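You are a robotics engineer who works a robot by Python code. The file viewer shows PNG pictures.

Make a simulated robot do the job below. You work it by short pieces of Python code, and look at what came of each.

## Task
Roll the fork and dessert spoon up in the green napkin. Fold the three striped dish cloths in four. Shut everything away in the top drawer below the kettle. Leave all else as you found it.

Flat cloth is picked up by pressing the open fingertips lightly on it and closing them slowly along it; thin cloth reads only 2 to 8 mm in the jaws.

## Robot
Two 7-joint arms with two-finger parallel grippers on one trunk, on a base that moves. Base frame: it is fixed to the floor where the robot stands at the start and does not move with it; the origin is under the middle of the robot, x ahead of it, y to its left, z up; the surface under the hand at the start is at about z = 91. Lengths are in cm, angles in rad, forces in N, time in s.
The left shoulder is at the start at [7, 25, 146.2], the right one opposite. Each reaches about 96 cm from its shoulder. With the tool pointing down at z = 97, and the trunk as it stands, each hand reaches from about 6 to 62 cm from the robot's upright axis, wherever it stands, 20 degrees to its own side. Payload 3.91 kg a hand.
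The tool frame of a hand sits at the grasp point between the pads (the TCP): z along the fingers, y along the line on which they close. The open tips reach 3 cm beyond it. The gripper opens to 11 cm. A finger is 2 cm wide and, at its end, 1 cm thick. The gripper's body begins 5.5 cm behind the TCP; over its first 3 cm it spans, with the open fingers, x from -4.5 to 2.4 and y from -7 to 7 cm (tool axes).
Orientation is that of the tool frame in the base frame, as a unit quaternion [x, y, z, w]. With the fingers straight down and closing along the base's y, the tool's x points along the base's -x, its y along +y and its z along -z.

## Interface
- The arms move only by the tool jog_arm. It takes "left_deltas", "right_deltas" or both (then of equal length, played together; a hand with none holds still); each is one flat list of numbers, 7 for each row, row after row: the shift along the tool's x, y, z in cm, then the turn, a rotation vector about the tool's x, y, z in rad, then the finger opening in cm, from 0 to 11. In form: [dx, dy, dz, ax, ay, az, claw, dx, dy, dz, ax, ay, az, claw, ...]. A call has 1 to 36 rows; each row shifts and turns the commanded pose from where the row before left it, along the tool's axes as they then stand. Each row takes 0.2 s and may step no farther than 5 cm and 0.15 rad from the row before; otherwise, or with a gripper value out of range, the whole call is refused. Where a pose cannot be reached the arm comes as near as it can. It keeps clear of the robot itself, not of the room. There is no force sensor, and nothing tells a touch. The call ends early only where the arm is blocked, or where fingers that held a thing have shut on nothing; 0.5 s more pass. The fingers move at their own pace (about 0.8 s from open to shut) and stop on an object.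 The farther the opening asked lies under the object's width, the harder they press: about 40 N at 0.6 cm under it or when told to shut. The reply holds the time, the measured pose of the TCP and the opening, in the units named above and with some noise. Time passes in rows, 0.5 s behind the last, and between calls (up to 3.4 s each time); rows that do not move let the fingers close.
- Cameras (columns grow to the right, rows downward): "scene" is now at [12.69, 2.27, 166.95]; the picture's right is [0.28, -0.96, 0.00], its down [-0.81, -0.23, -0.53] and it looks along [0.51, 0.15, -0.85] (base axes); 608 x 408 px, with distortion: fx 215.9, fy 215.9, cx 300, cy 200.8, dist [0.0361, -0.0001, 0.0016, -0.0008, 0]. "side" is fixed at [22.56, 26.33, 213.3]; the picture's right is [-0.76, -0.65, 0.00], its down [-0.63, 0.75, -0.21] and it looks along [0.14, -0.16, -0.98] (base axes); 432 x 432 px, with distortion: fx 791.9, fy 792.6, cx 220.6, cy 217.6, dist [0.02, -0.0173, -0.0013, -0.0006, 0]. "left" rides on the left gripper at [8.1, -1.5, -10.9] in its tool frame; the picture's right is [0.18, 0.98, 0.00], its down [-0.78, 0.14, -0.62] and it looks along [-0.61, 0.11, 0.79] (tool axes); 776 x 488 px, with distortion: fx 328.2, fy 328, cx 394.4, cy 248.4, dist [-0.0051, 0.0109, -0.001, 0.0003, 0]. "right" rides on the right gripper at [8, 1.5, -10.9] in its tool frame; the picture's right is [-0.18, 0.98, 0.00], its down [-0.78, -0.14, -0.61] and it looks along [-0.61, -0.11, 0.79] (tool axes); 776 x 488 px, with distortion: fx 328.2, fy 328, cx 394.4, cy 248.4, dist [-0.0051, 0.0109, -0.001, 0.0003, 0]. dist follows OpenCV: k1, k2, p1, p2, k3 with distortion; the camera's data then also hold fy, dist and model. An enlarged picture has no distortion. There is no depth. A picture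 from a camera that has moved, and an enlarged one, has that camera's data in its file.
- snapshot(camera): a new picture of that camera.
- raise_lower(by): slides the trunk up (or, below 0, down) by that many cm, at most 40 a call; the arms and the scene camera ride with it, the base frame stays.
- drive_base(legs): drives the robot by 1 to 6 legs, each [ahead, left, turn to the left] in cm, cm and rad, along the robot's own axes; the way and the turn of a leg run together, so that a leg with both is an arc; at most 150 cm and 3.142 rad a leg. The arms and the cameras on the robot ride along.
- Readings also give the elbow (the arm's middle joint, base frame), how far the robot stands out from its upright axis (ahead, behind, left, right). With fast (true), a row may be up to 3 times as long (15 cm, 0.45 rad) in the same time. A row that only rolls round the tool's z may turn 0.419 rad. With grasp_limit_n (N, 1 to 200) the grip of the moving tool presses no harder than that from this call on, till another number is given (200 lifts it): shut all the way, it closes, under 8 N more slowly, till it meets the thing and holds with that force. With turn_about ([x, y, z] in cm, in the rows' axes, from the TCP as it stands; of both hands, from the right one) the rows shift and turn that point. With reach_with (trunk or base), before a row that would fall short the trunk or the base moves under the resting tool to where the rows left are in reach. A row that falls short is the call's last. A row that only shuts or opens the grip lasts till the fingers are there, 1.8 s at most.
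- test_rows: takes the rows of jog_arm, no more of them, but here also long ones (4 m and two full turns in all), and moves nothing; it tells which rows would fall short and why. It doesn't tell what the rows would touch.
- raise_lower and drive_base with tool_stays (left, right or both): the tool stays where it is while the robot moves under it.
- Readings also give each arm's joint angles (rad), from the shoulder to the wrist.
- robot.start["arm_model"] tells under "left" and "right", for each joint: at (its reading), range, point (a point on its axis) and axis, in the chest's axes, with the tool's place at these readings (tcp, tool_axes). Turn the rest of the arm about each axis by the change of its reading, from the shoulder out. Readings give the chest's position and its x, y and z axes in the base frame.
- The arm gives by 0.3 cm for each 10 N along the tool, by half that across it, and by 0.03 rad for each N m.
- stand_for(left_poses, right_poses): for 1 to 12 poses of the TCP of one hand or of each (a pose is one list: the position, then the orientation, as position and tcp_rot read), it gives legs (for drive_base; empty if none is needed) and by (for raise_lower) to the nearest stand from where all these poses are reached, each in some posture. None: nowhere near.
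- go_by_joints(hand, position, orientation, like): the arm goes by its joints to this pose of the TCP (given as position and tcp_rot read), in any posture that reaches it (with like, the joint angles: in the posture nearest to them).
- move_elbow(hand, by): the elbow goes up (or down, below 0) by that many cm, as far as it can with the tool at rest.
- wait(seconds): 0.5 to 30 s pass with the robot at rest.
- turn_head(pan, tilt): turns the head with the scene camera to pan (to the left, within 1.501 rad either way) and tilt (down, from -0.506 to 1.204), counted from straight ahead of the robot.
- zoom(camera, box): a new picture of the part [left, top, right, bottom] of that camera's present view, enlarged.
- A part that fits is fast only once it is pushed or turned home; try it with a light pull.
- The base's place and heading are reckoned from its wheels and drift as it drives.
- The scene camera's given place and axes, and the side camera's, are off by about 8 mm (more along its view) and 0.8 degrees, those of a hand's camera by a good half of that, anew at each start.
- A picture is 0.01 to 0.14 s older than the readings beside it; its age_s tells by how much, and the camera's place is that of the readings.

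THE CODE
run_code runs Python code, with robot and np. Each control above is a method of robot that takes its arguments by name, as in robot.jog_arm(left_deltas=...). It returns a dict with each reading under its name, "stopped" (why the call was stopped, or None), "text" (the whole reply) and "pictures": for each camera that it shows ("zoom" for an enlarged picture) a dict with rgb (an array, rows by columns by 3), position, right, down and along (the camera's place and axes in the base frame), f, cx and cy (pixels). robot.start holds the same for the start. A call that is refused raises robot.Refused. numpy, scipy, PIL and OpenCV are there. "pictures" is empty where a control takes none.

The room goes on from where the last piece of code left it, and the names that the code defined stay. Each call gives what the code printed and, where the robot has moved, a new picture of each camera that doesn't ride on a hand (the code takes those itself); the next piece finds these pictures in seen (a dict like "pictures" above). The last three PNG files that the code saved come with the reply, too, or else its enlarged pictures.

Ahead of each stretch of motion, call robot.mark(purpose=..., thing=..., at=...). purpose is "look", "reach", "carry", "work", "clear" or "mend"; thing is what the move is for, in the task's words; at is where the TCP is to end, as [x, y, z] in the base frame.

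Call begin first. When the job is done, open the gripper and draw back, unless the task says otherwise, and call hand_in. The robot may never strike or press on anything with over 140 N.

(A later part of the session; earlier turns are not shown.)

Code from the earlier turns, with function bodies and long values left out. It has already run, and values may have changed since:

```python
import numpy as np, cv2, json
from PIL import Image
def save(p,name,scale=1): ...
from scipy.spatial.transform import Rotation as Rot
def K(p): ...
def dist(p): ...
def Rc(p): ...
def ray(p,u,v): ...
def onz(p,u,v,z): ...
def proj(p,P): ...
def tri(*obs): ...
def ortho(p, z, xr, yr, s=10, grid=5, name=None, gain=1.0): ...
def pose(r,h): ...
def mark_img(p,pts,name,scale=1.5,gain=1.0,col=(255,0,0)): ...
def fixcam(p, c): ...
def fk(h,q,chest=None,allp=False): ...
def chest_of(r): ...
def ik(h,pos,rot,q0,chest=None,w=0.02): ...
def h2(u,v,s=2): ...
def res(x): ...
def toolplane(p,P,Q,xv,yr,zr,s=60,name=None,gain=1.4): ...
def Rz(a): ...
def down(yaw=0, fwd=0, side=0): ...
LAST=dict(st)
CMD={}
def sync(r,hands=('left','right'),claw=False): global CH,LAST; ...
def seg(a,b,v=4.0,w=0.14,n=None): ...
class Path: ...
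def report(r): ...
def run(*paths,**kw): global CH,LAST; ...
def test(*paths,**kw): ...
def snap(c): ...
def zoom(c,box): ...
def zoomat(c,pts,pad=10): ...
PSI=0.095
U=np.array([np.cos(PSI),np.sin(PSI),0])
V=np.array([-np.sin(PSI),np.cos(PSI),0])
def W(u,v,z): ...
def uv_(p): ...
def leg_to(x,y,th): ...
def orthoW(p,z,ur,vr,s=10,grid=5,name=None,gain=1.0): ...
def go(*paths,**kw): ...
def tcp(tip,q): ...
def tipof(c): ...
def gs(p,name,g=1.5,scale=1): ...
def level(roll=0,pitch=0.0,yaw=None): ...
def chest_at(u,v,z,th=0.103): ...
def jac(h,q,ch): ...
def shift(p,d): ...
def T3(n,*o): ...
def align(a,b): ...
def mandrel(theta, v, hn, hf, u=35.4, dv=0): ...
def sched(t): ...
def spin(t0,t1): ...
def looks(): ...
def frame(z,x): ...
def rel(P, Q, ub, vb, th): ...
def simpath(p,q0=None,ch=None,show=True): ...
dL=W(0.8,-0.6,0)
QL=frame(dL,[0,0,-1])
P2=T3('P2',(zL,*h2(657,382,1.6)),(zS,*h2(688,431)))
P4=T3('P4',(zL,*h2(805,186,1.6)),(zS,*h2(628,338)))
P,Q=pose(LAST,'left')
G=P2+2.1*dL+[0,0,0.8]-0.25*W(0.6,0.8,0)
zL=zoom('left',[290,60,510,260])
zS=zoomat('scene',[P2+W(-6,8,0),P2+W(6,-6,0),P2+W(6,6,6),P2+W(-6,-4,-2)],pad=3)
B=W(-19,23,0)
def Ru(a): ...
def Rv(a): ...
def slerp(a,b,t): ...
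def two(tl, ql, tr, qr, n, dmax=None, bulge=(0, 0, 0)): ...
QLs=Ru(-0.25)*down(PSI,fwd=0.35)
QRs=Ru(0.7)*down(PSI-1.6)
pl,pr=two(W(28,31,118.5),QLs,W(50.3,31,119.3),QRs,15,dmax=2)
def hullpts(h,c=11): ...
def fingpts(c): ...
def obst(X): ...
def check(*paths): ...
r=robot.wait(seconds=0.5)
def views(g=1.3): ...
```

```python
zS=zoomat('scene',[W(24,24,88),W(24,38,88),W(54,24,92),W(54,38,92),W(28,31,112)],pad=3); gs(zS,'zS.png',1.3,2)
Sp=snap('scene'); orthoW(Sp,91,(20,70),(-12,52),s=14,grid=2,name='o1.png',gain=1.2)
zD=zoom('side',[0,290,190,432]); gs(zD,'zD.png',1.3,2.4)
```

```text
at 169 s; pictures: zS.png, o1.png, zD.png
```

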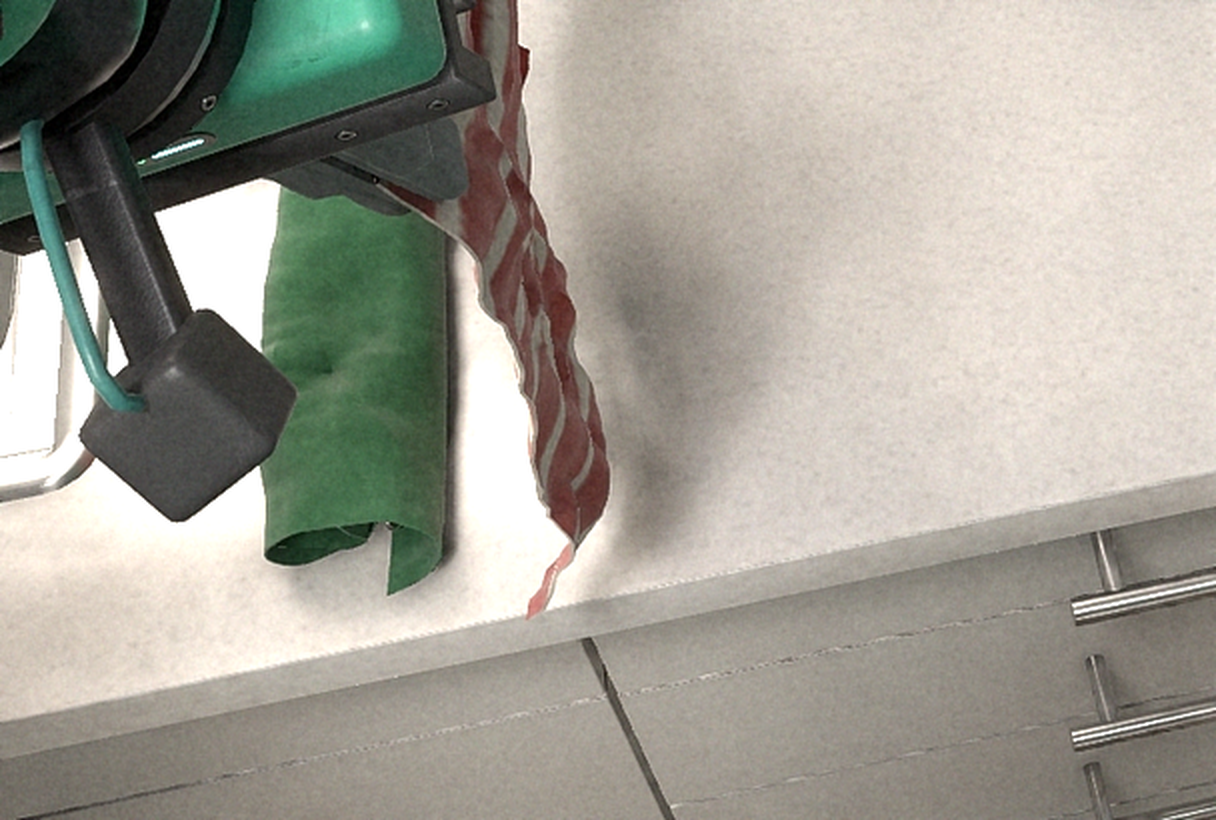

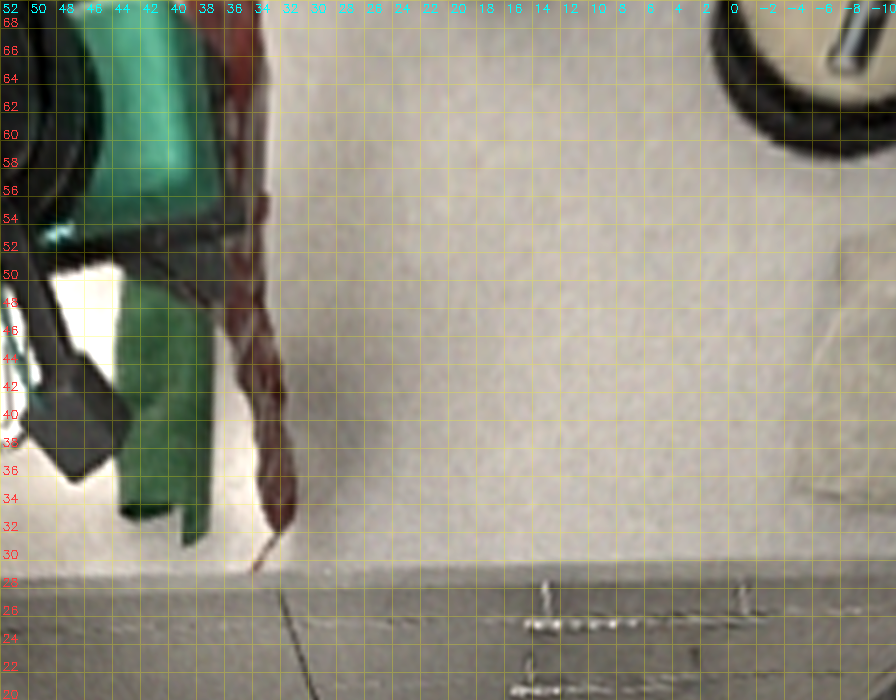

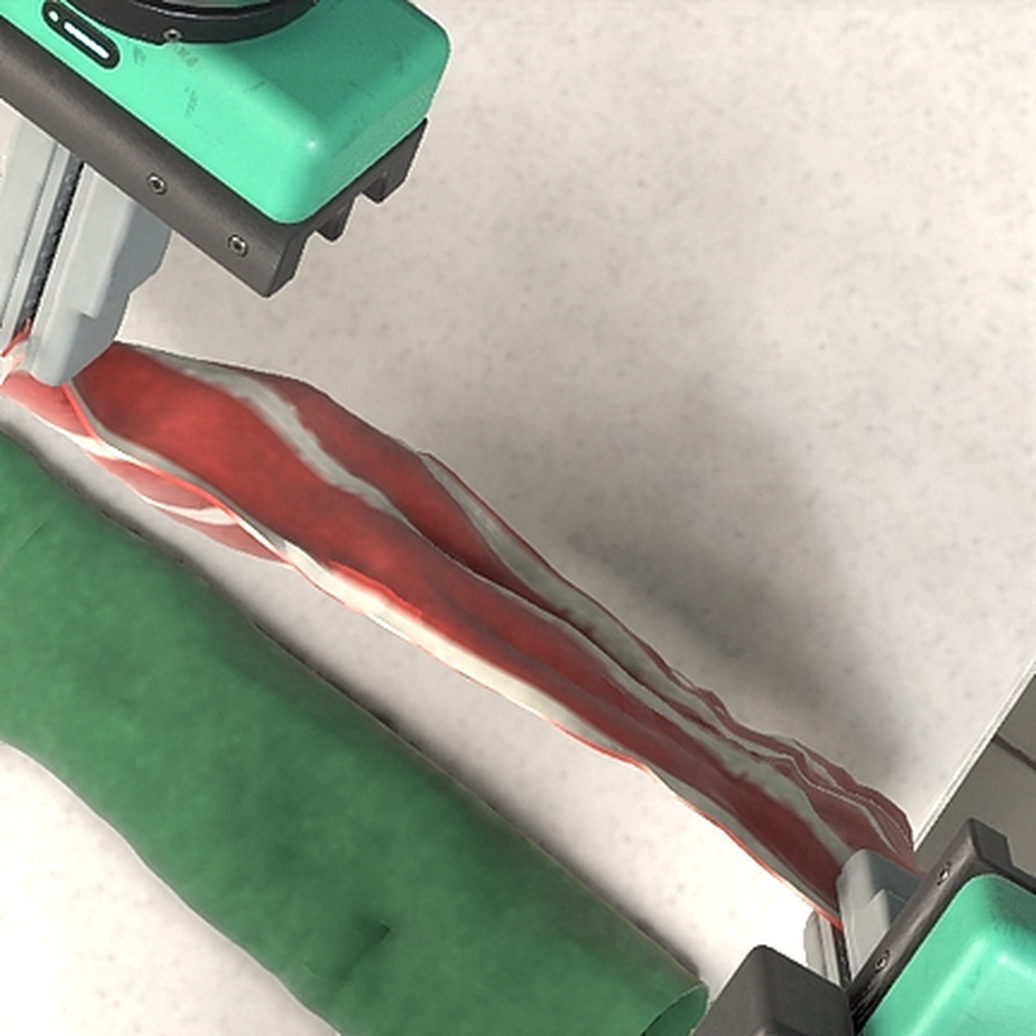

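```python
def pair(wps,uL,uR,dz=0.8,v=2.5):
    pl,pr=Path('left'),Path('right')
    for vv,z,ql,qr in wps:
        a=seg(pl.end,(tcp(W(uL,vv,z),ql),ql,pl.end[2]),v); b=seg(pr.end,(tcp(W(uR,vv,z+dz),qr),qr,pr.end[2]),v); n=max(len(a),len(b))
        pl.to(tcp(W(uL,vv,z),ql),ql,v=9,n=n); pr.to(tcp(W(uR,vv,z+dz),qr),qr,v=9,n=n)
    return pl,pr
qL=lambda s_,f=0.25:Ru(s_)*down(PSI,fwd=f)
qR=lambda s_,y=-1.6:Ru(s_)*down(PSI+y)
wps=[(32.8,116.3,qL(-.2,.3),qR(.7)),(31.5,114.2,qL(-.12,.3),qR(.68)),(27,112,qL(0),qR(.65)),(21,110.2,qL(0.05),qR(.6)),(17.7,106.5,qL(0.05),qR(.55)),(16.2,102.5,qL(0),qR(.5))]
pl,pr=pair(wps,27.4,50.4,v=2.0); check(pl,pr)
r=go(pl,pr)
def flat_views(ur=(20,62),vr=(4,46),z=91.3,g=1.25):
    global zS,zD
    zS=zoomat('scene',[W(u_,v_,91) for u_ in ur for v_ in vr],pad=0); orthoW(zS,z,ur,vr,s=22,grid=2,name='o1.png',gain=g)
    zD=zoomat('side',[W(u_,v_,91) for u_ in ur for v_ in vr],pad=0); orthoW(zD,z,ur,vr,s=22,grid=2,name='o2.png',gain=g)
flat_views(); gs(snap('right'),'R.png',1.2,1.3)
```

```text
left {}
right {'cupb': 6.6}
between 13.8
left pos [ 24.93  18.57 105.47] err [-0.07 -0.09  0.06] rot err 0.005 grip 0.19 q [1.134, 0.183, -1.583, 1.883, 0.883, -1.646, 1.674] elbow [18.81, 55.09, 123.31]
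right pos [ 48.64  19.59 105.95] err [-0.13  0.11  0.02] rot err 0.003 grip 0.22 q [1.241, 0.482, -1.473, 1.269, 1.696, -1.089, 2.272] elbow [24.51, -16.67, 128.6]
t 172.8 stopped None base [-21.02, 20.7, 0.1] chest [-20.32, 20.63, 140.14]
at 173 s; pictures: scene, side, o1.png, o2.png, R.png
```

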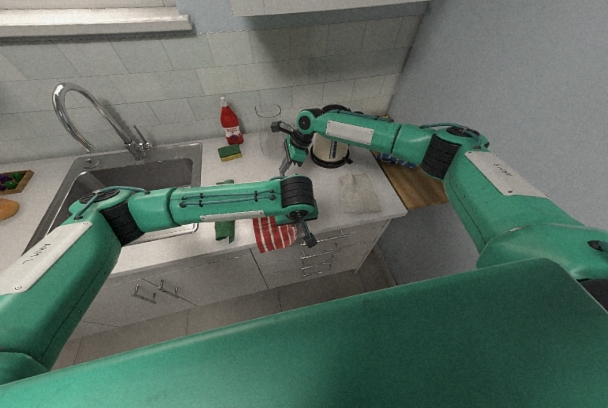

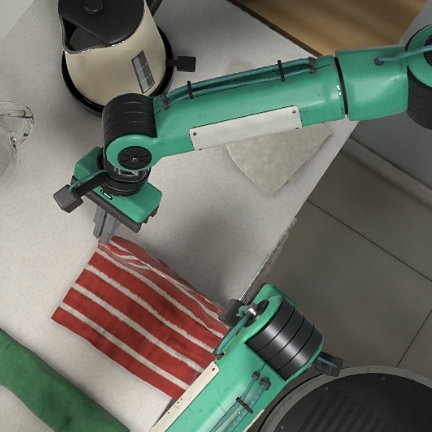

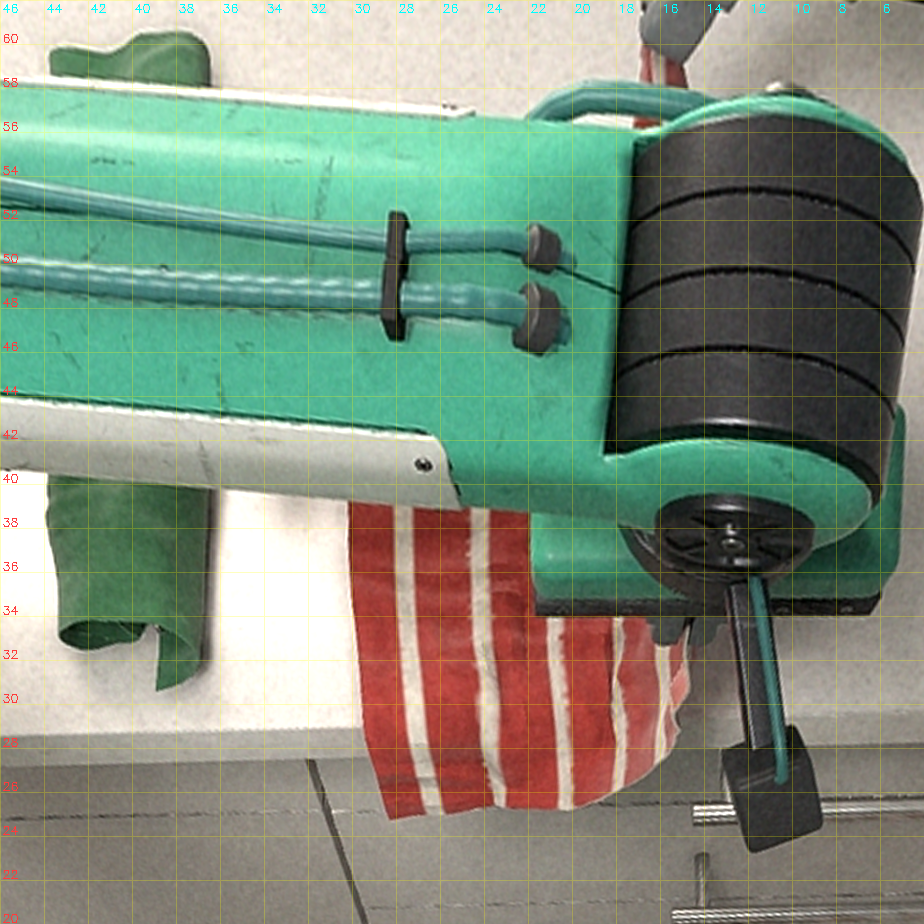

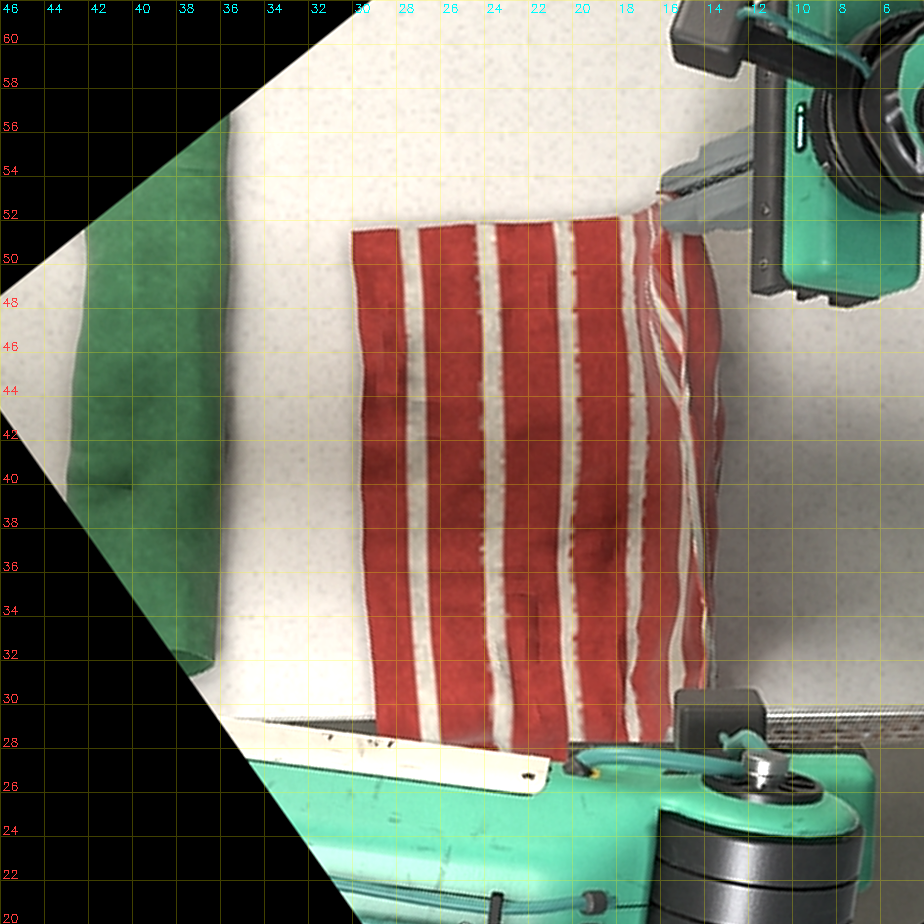

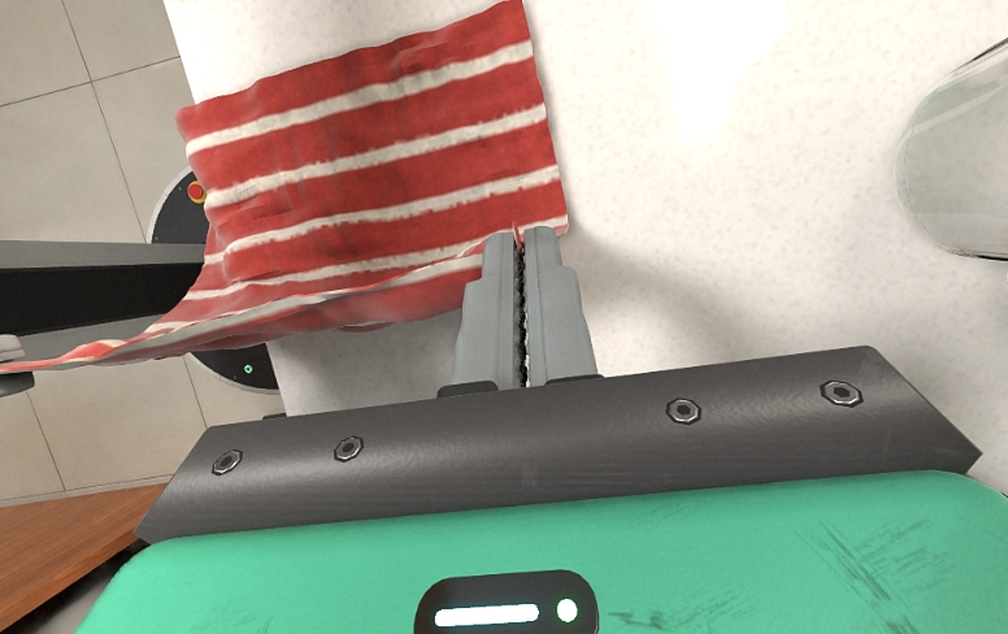

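```python
pl,pr=Path('left'),Path('right')
for f,(vv,z) in zip(np.linspace(0.2,1,5),[(19,102.2),(22,100.6),(24.6,98.3),(26.4,95.6),(27.2,93.3)]):
    ql=qL(-0.6*f,0.2); qr=qR(0.5-0.35*f,-1.6-0.4*f)
    a=tcp(W(27.4-0.3*f,vv,z),ql); b=tcp(W(50.4+0.5*f,vv+1.0*f,z+0.5),qr)
    pl.to(a,ql,n=2); pr.to(b,qr,n=2)
check(pl,pr); r=go(pl,pr)
flat_views(); Rp=snap('right'); Lp=snap('left')
Image.fromarray(np.hstack([Lp['rgb'],np.clip(Rp['rgb']*1.2,0,255).astype(np.uint8)])).save('LR.png')
```

```text
left {'counter': 5.8}
right {}
between 13.7
left pos [23.64 31.47 95.74] err [-0.01  0.23  0.01] rot err 0.006 grip 0.19 q [0.82, 0.754, -1.511, 1.986, 0.831, -0.75, 1.361] elbow [3.21, 74.32, 119.38]
right pos [47.9  32.79 96.84] err [-0.14  0.34  0.07] rot err 0.006 grip 0.22 q [1.243, 0.012, -1.676, 0.838, 1.491, -1.155, 2.838] elbow [25.98, 1.81, 127.11]
t 175.4 stopped None base [-21.02, 20.7, 0.1] chest [-20.36, 20.88, 140.08]
at 175 s; pictures: scene, side, o1.png, o2.png, LR.png
```

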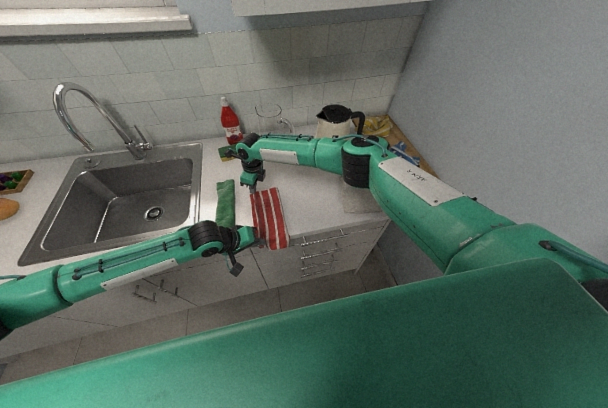

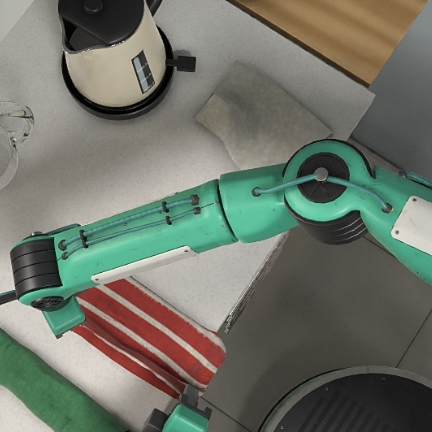

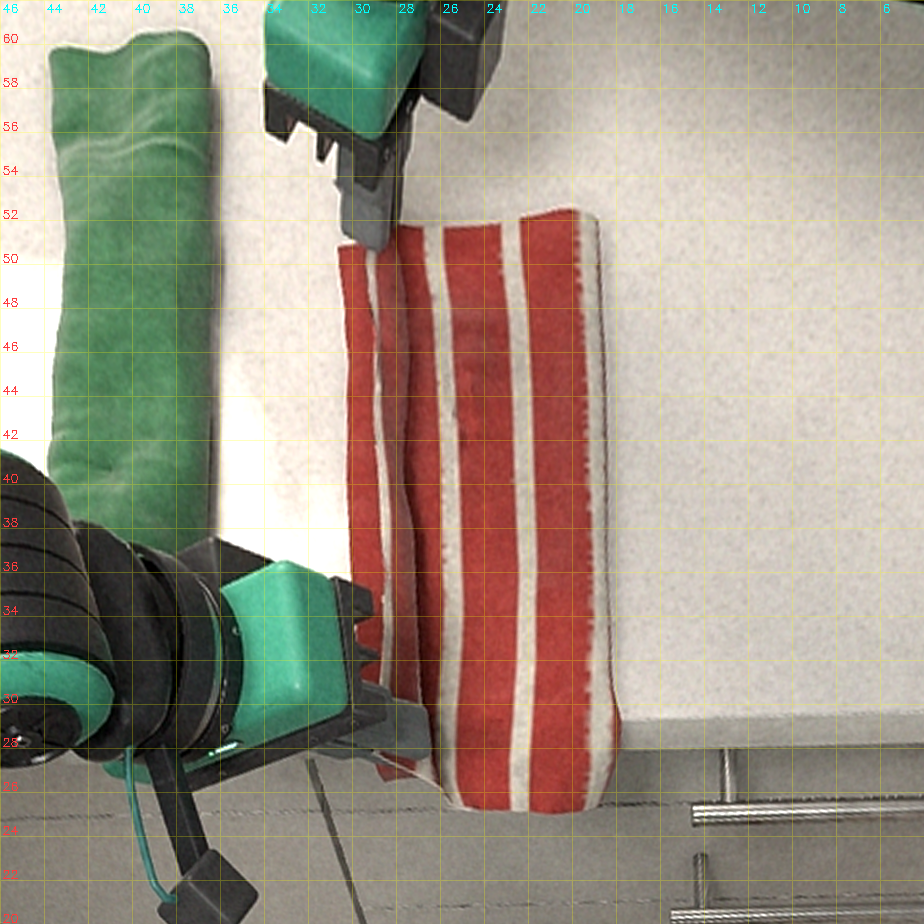

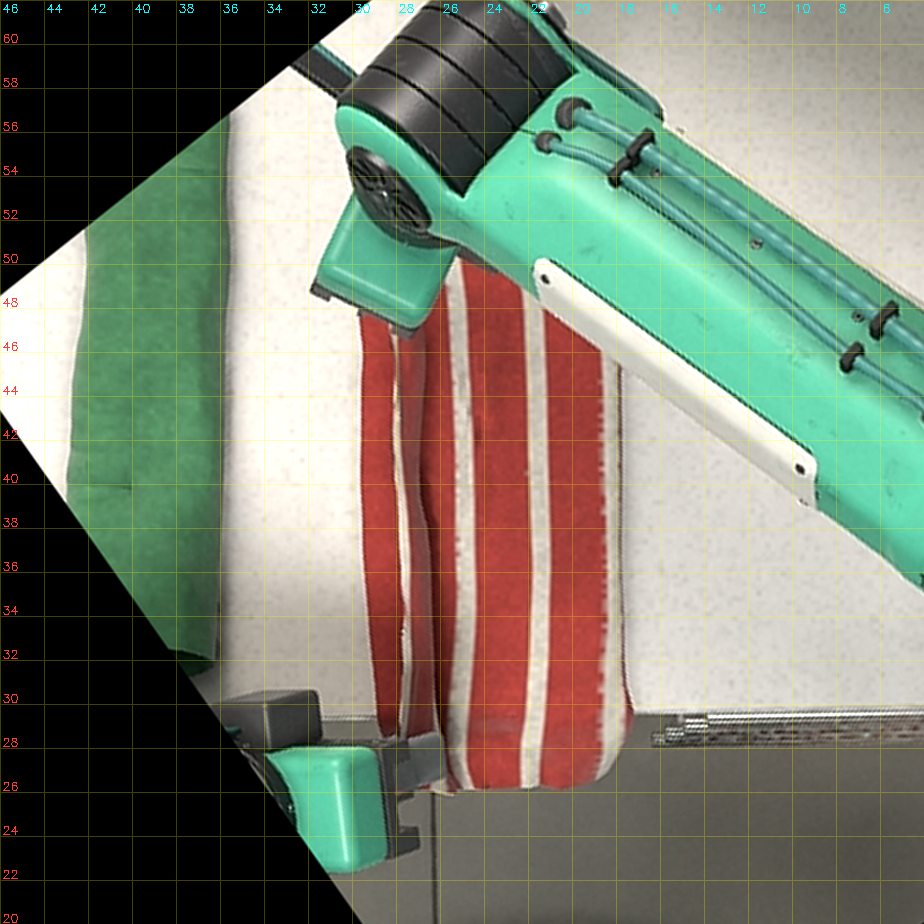

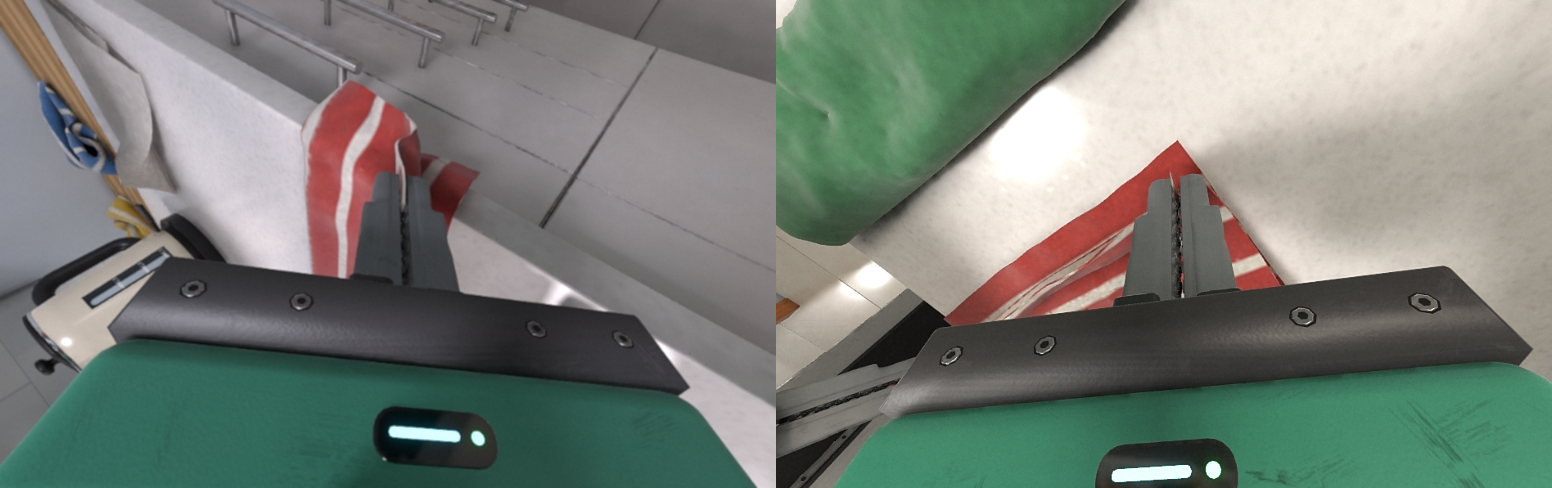

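```python
print('P4 in right frame',uv_(onz(Rp,1178-776,141,91.6)).round(2))
ql=CMD['left'][1]; qr=CMD['right'][1]
pl=Path('left').to(tcp(W(27.2,27.7,91.9),ql),n=3).hold(1).to(d=W(0,0.1,0.1),c=1.6).to(d=W(0,0.1,0.1)).to(d=W(0,0.1,0.1))
pr=Path('right').to(tcp(W(50.9,29.0,92.2),qr),n=3).hold(1).to(d=W(0,0.1,0.1),c=1.6).to(d=W(0,0.1,0.1)).to(d=W(0,0.1,0.1))
pl.to(d=W(-0.3,1.6,1.6),v=0.8).curve([CMD['left'][0]+W(-3,3,6),W(20,34,104)],c=3,v=3)
pr.to(d=W(0.3,0.8,2),v=0.8).curve([CMD['right'][0]+W(0,1,8),W(46,14,106)],q=qR(0.3,-1.4),c=3,v=3)
robot.mark(purpose='clear',thing='red striped dish cloth',at=list(W(20,34,104)))
r=go(pl,pr)
flat_views(vr=(8,40),ur=(20,58))
```

```text
P4 in right frame [51.75 30.3  91.6 ]
left pos [ 16.63  35.73 104.13] err [-0.05 -0.01  0.13] rot err 0.003 grip 2.98 q [0.852, 0.983, -1.477, 2.318, 0.841, -0.848, 1.442] elbow [-1.68, 80.01, 124.5]
right pos [ 44.32  18.48 106.03] err [-0.14  0.18  0.03] rot err 0.004 grip 3.01 q [1.328, 0.515, -1.607, 1.454, 1.555, -1.147, 2.311] elbow [24.9, -17.9, 131.41]
t 180.1 stopped None base [-21.02, 20.7, 0.1] chest [-20.38, 20.79, 140.07]
at 180 s; pictures: scene, side, o1.png, o2.png
```

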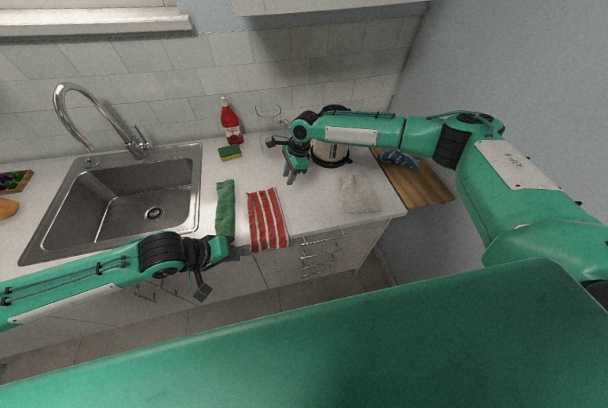

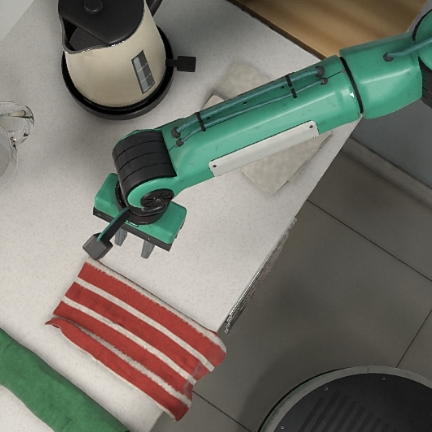

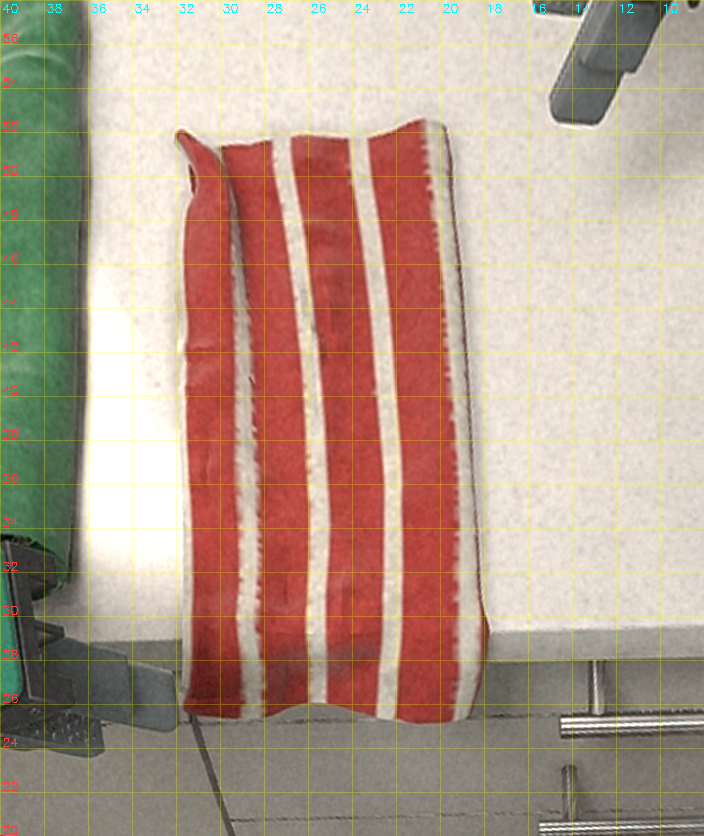

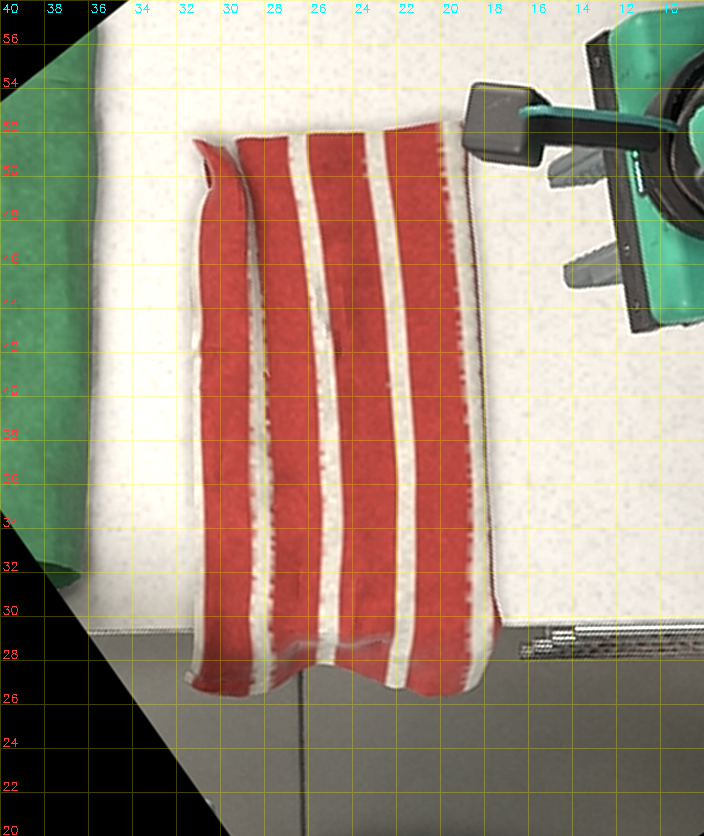

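```python
zS=zoomat('scene',[W(24,15,87),W(24,34,87),W(32,15,93),W(32,34,93)],pad=2); gs(zS,'zS.png',1.5,2)
zS2=zoomat('scene',[W(46,26,91),W(46,34,91),W(54,26,94),W(54,34,94)],pad=2); gs(zS2,'zS2.png',1.3,1.5)
zL=zoom('left',[150,60,520,290]); gs(zL,'L.png',1.3,1.6)
```

```text
at 180 s; pictures: zS.png, zS2.png, L.png
```

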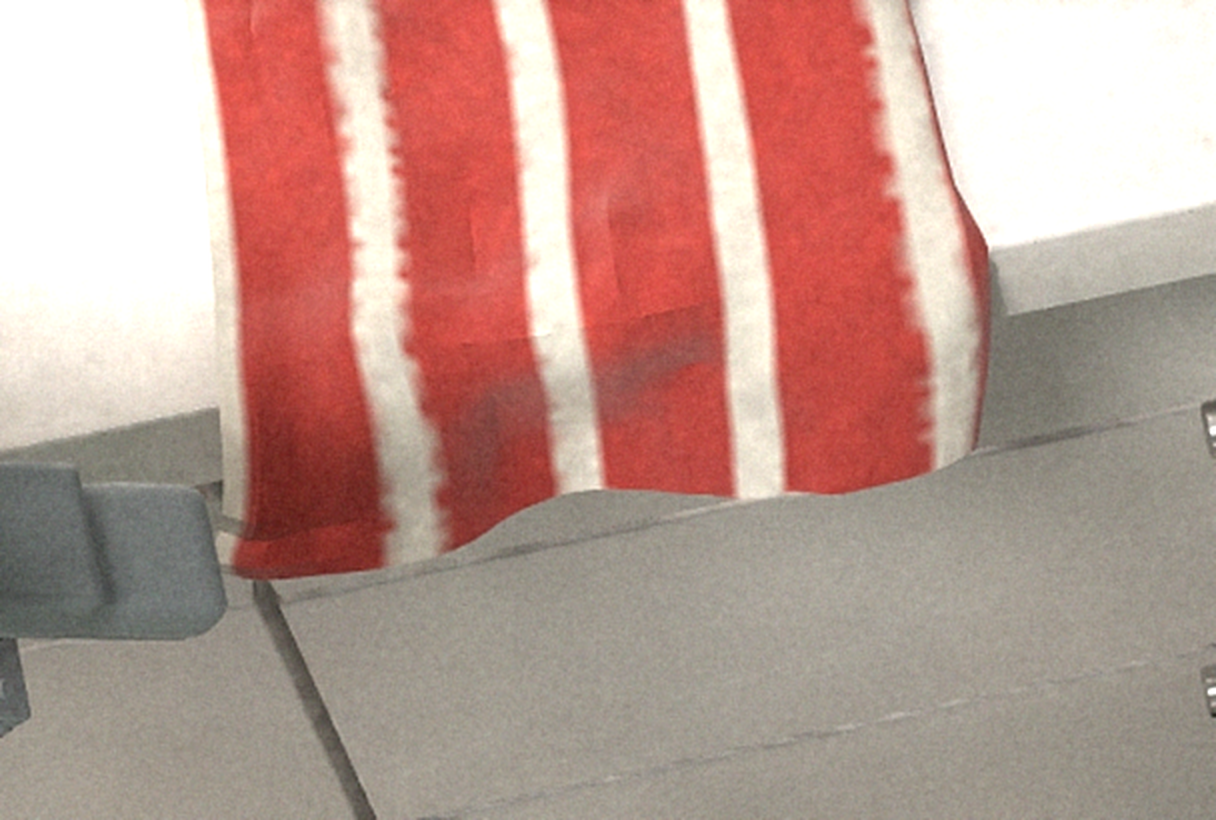

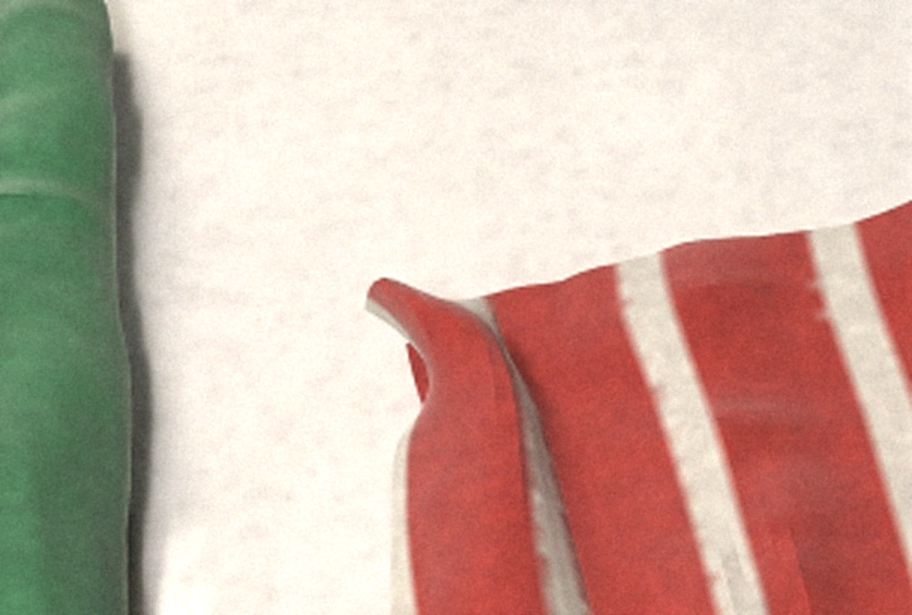

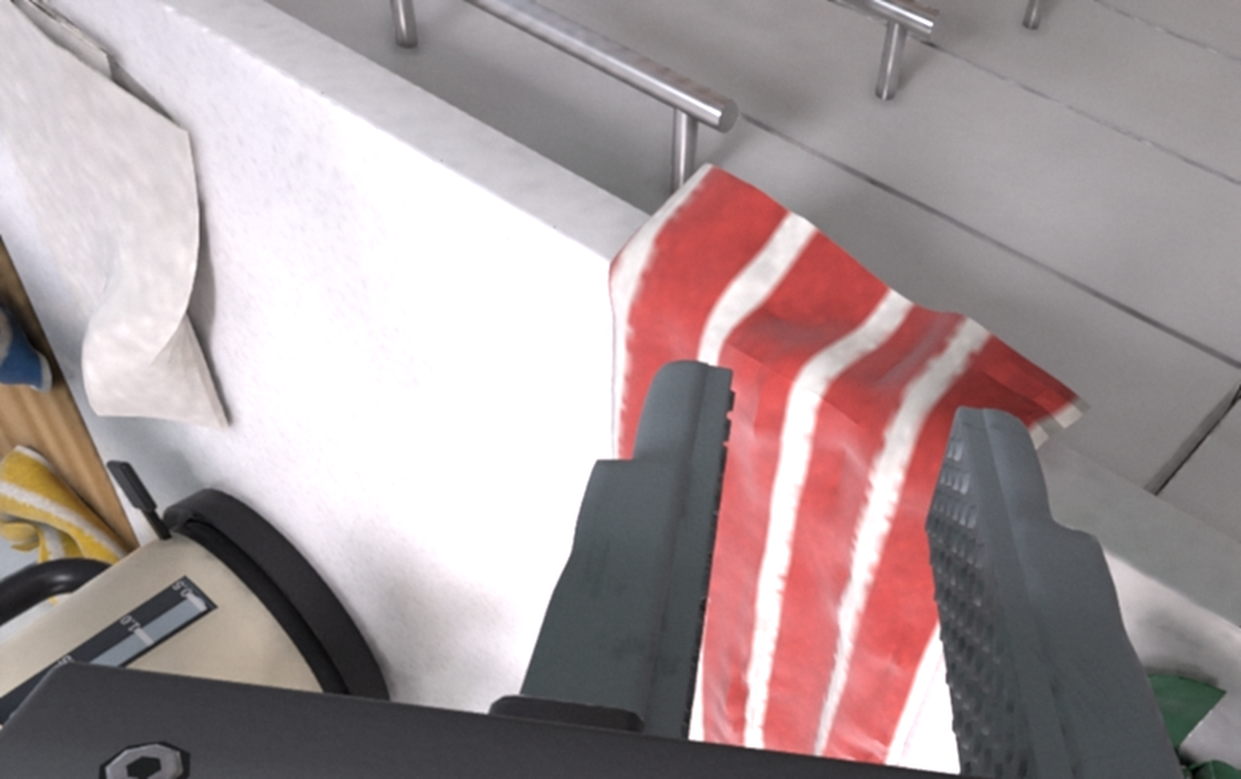

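```python
Qp=down(PSI-np.pi/2)
pr=Path('right').curve([tcp(W(42,22,101),Qp),tcp(W(41,22.5,93.2),Qp)],q=Qp,c=11,v=3).to(tcp(W(41,22.5,91.6),Qp),v=0.5).hold(1)
robot.mark(purpose='mend',thing='red striped dish cloth',at=list(tcp(W(41,20,91.6),Qp)))
r=go(pr)
```

```text
left pos [ 16.61  35.78 104.13] err [-0.07  0.04  0.13] rot err 0.003 grip 2.98 q [0.85, 0.981, -1.477, 2.316, 0.838, -0.846, 1.442] elbow [-1.7, 79.98, 124.61]
right pos [38.53 26.51 94.63] err [-0.15  0.22  0.03] rot err 0.000 grip 10.99 q [1.25, 0.208, -1.799, 1.306, 1.325, -1.211, 2.758] elbow [26.4, -6.1, 127.3]
t 182.4 stopped None base [-21.02, 20.7, 0.1] chest [-20.43, 20.87, 140.21]
at 182 s; pictures: scene, side
```

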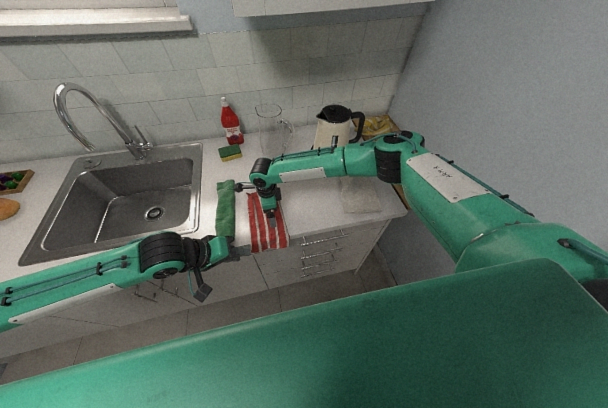

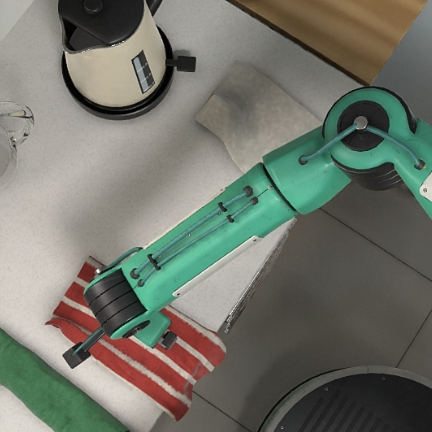

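```python
pr=Path('right').to(d=[0,0,-0.17]).hold(1).to(d=W(0,-2.5,0),v=0.5).hold(1)
r=go(pr)
flat_views(vr=(8,40),ur=(20,58)); gs(snap('right'),'R.png',1.2,1.2)
```

```text
left pos [ 16.6   35.77 104.13] err [-0.08  0.03  0.13] rot err 0.003 grip 2.98 q [0.85, 0.981, -1.477, 2.314, 0.84, -0.845, 1.44] elbow [-1.7, 79.98, 124.61]
right pos [38.79 24.02 94.57] err [-0.13  0.22  0.14] rot err 0.003 grip 10.99 q [1.248, 0.265, -1.798, 1.349, 1.311, -1.204, 2.745] elbow [26.2, -8.39, 127.41]
t 184.1 stopped None base [-21.02, 20.7, 0.1] chest [-20.46, 20.84, 140.21]
at 184 s; pictures: scene, side, o1.png, o2.png, R.png
```

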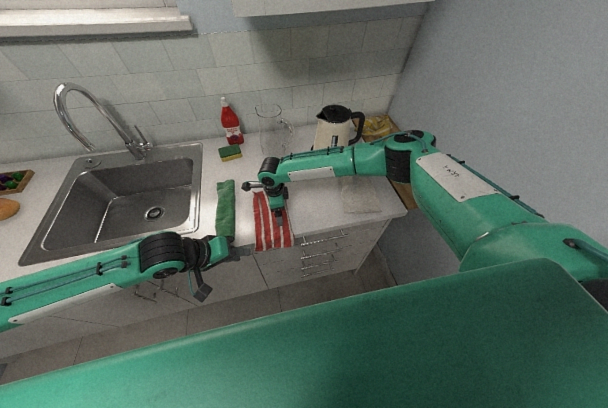

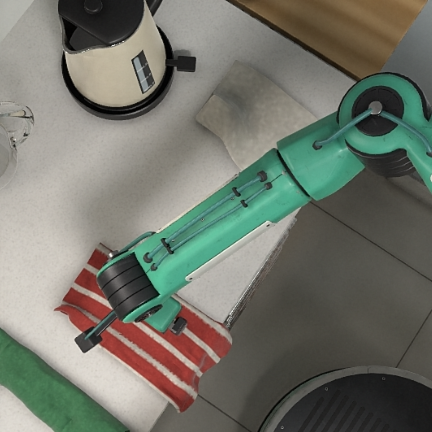

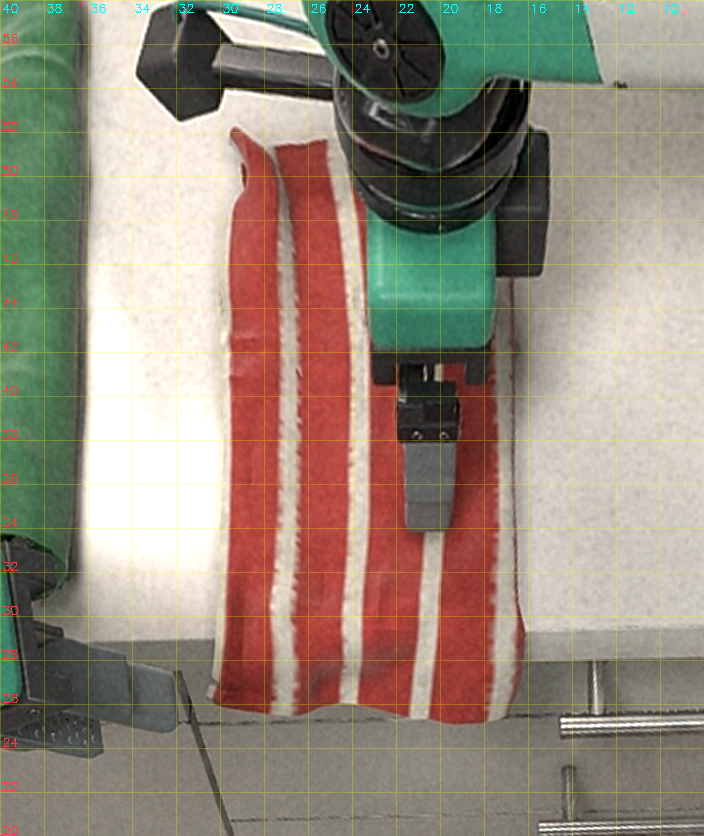

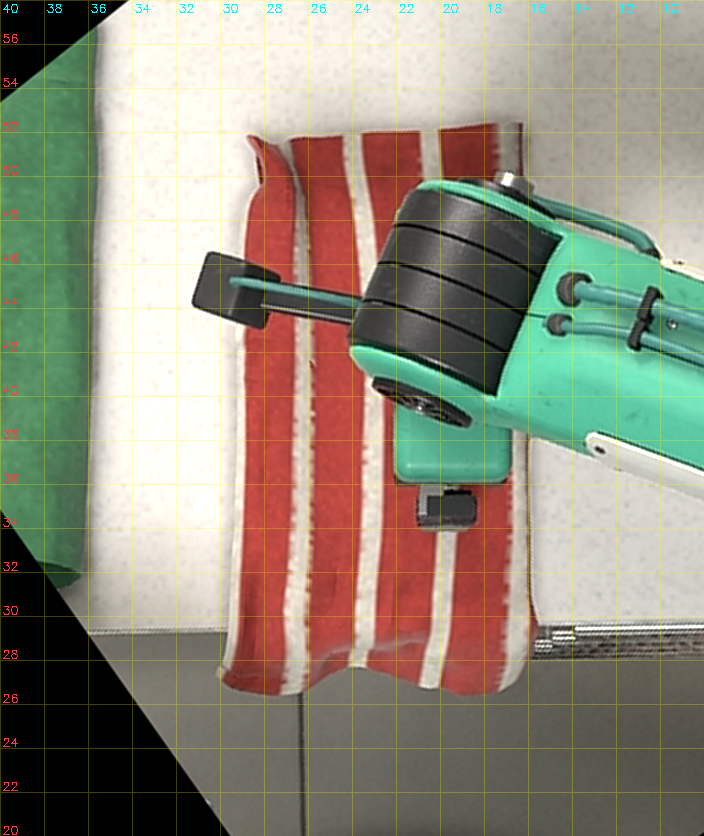

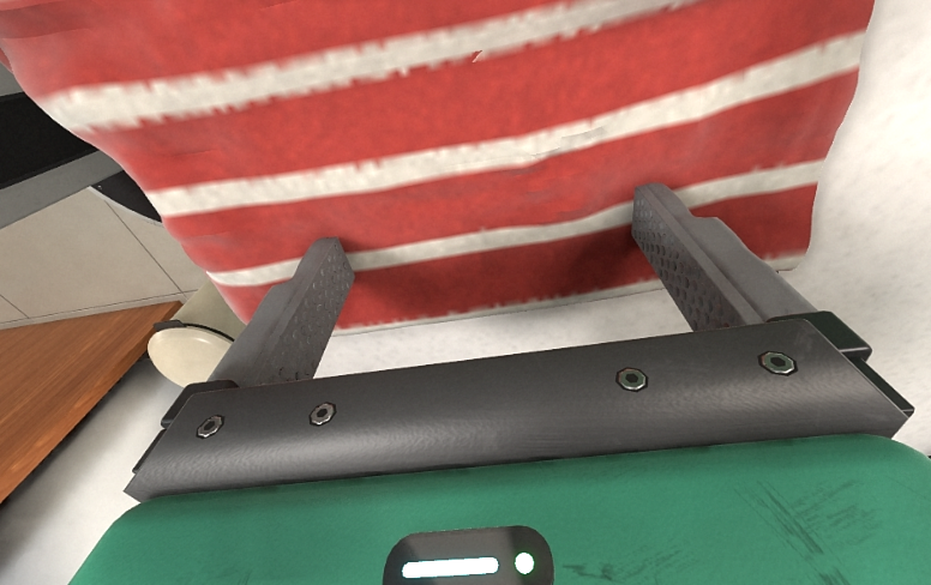

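```python
def lvl(h,pitch=0.0,toe=0.35):
    s_=1 if h=='left' else -1
    return Rv(pitch)*Rz(-s_*toe)*frame(U,s_*V)
QL0,QR0=lvl('left',0.05),lvl('right',0.05)
print((CMD['left'][1].inv()*QL0).magnitude(),(CMD['right'][1].inv()*QR0).magnitude())
pr=Path('right').to(d=[0,0,3],v=1.5)
Qm=down(PSI-0.2,fwd=0.5)
pr.curve([W(38,17,104),tcp(W(30,14,103),Qm)],q=Qm,c=8).curve([tcp(W(22,13,101),QR0),tcp(W(20,14,91.2),QR0),tcp(W(23.5,17.5,91.2),QR0)],q=QR0,c=6.8)
pl=Path('left').hold(8).curve([tcp(W(20,33,97),QL0),tcp(W(20,31,91),QL0),tcp(W(23.5,28,91),QL0)],q=QL0,c=6.8)
print(len(pl.L),len(pr.L)); simpath(pl); simpath(pr); check(pl,pr)
```

```text
2.4881758247132733 2.9010187946605126
26 29
[ 0.85  0.98 -1.48  2.3   0.85 -0.84  1.43] e0.0 elbow [  6.  80. 125.] wrist [ 16.  45. 119.]
[ 0.85  0.98 -1.48  2.3   0.85 -0.84  1.43] e0.0 elbow [  6.  80. 125.] wrist [ 16.  45. 119.]
[ 0.81  0.9  -1.56  2.34  0.44 -1.05  1.38] e0.0 elbow [  7.  78. 122.] wrist [ 12.  41. 118.]
[ 0.74  0.75 -1.8   2.29 -0.21 -1.35  1.15] e0.0 elbow [  8.  73. 117.] wrist [  5.  37. 111.]
[ 0.72  0.6  -2.04  2.05 -0.73 -1.51  0.88] e0.0 elbow [ 10.  69. 114.] wrist [  1.  35. 101.]
[ 0.78  0.46 -2.22  1.77 -1.07 -1.56  0.59] e0.0 elbow [ 13.  64. 113.] wrist [ 3. 36. 92.]
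[ 0.78  0.46 -2.22  1.77 -1.07 -1.56  0.59] e0.0 elbow [ 13.  64. 113.] wrist [ 3. 36. 92.]
[ 1.26  0.27 -1.79  1.35  1.33 -1.22  2.73] e0.0 elbow [ 25. -11. 128.] wrist [ 41.  20. 115.]
[ 1.41  0.34 -1.89  1.65  1.2  -1.31  2.52] e0.0 elbow [ 26. -14. 134.] wrist [ 35.  20. 120.]
[ 1.55  0.38 -2.06  2.01  0.94 -1.34  2.28] e0.0 elbow [ 26. -16. 139.] wrist [ 24.  18. 122.]
[ 1.58  0.23 -2.32  2.2   0.6  -1.57  2.17] e0.0 elbow [ 28. -10. 139.] wrist [ 13.  17. 118.]
[ 1.36  0.05 -2.57  2.15  0.22 -1.97  1.89] e0.0 elbow [ 27.  -3. 130.] wrist [  4.  15. 108.]
[ 1.04  0.21 -2.57  1.92 -0.54 -2.    1.09] e0.0 elbow [ 21. -10. 119.] wrist [ 1. 11. 96.]
[ 1.    0.24 -2.57  1.78 -0.8  -1.83  0.77] e0.0 elbow [ 20. -11. 118.] wrist [ 3. 10. 92.]
left {}
right {}
between 6.0
at 184 s; pictures: none, as the robot has not moved
```

```python
def flip_path(pl,pr,vl,vr,u0,u1,z0=91.2,hmax=9.8,n=16,pend=1.85,zend=92.9):
    um=(u0+u1)/2
    for t in np.arange(1,n+1)/n:
        u=np.interp(t,[0,0.12,0.5,0.88,1],[u0,u0+1.0,um,u1-2.2,u1]); z=np.interp(t,[0,0.12,0.44,0.56,0.88,1],[z0,z0+2.8,z0+hmax-0.8,z0+hmax-0.8,zend+1.2,zend])
        pt=np.interp(t,[0,0.6,1],[0.05,1.35,pend])
        for p,vv in((pl,vl),(pr,vr)):
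            q=lvl(p.h,pt); p.L.append((tcp(W(u,vv,z),q),q,0))
    return pl,pr
def coarse(p,k):
    q=Path(p.h,p.start); q.L=p.L[k-1::k]+[p.L[-1]]; return q
import copy
a,b=copy.deepcopy(pl),copy.deepcopy(pr); n=max(len(a.L),len(b.L)); a.hold(n-len(a.L)); b.hold(n-len(b.L))
a.to(tcp(W(27.9,27,91.2),QL0),n=2); b.to(tcp(W(27.9,18.3,91.2),QR0),n=2)
flip_path(a,b,27,18.3,27.9,49.3); check(a,b); test(coarse(a,2),coarse(b,2))
```

```text
left {'counter': 6.9}
right {'counter': 6.9}
between 6.0
every row is in reach
at 184 s; pictures: scene, side
```

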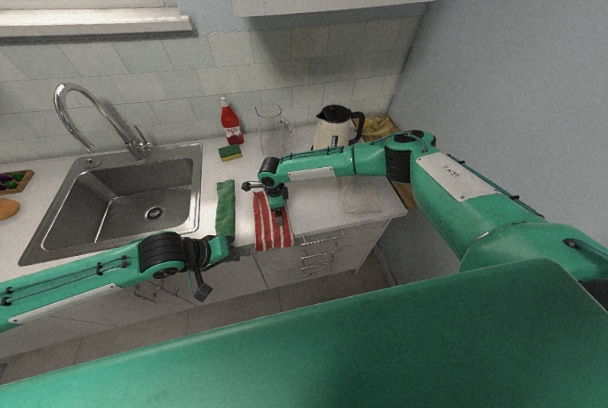

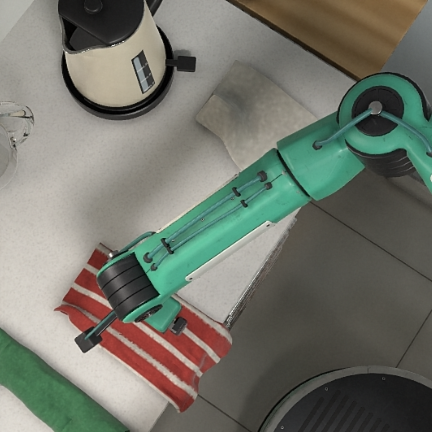

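```python
robot.mark(purpose='reach',thing='red striped dish cloth',at=list(tcp(W(27.9,27,91.2),QL0)))
r=go(pl,pr)
Lp=snap('left'); Rp=snap('right')
def LR(g=1.2,rot=None):
    a,b=snap('left')['rgb'],snap('right')['rgb']
    if rot: a,b=np.rot90(a,1),np.rot90(b,-1)
    Image.fromarray(np.clip(np.hstack([a,b])*g,0,255).astype(np.uint8)).save('LR.png')
LR(rot=True); flat_views(vr=(8,40),ur=(18,58))
```

```text
left pos [17.86 30.89 91.19] err [0.02 0.03 0.05] rot err 0.003 grip 6.79 q [0.752, 0.487, -2.178, 1.784, -1.101, -1.525, 0.562] elbow [5.51, 65.78, 112.91]
right pos [18.97 18.53 91.29] err [-0.06  0.17 -0.05] rot err 0.002 grip 6.79 q [0.365, 0.599, -1.667, 1.782, -1.351, -1.189, 0.424] elbow [2.58, -23.09, 108.12]
t 193.5 stopped None base [-21.02, 20.7, 0.1] chest [-20.59, 20.7, 140.1]
at 194 s; pictures: scene, side, LR.png, o1.png, o2.png
```

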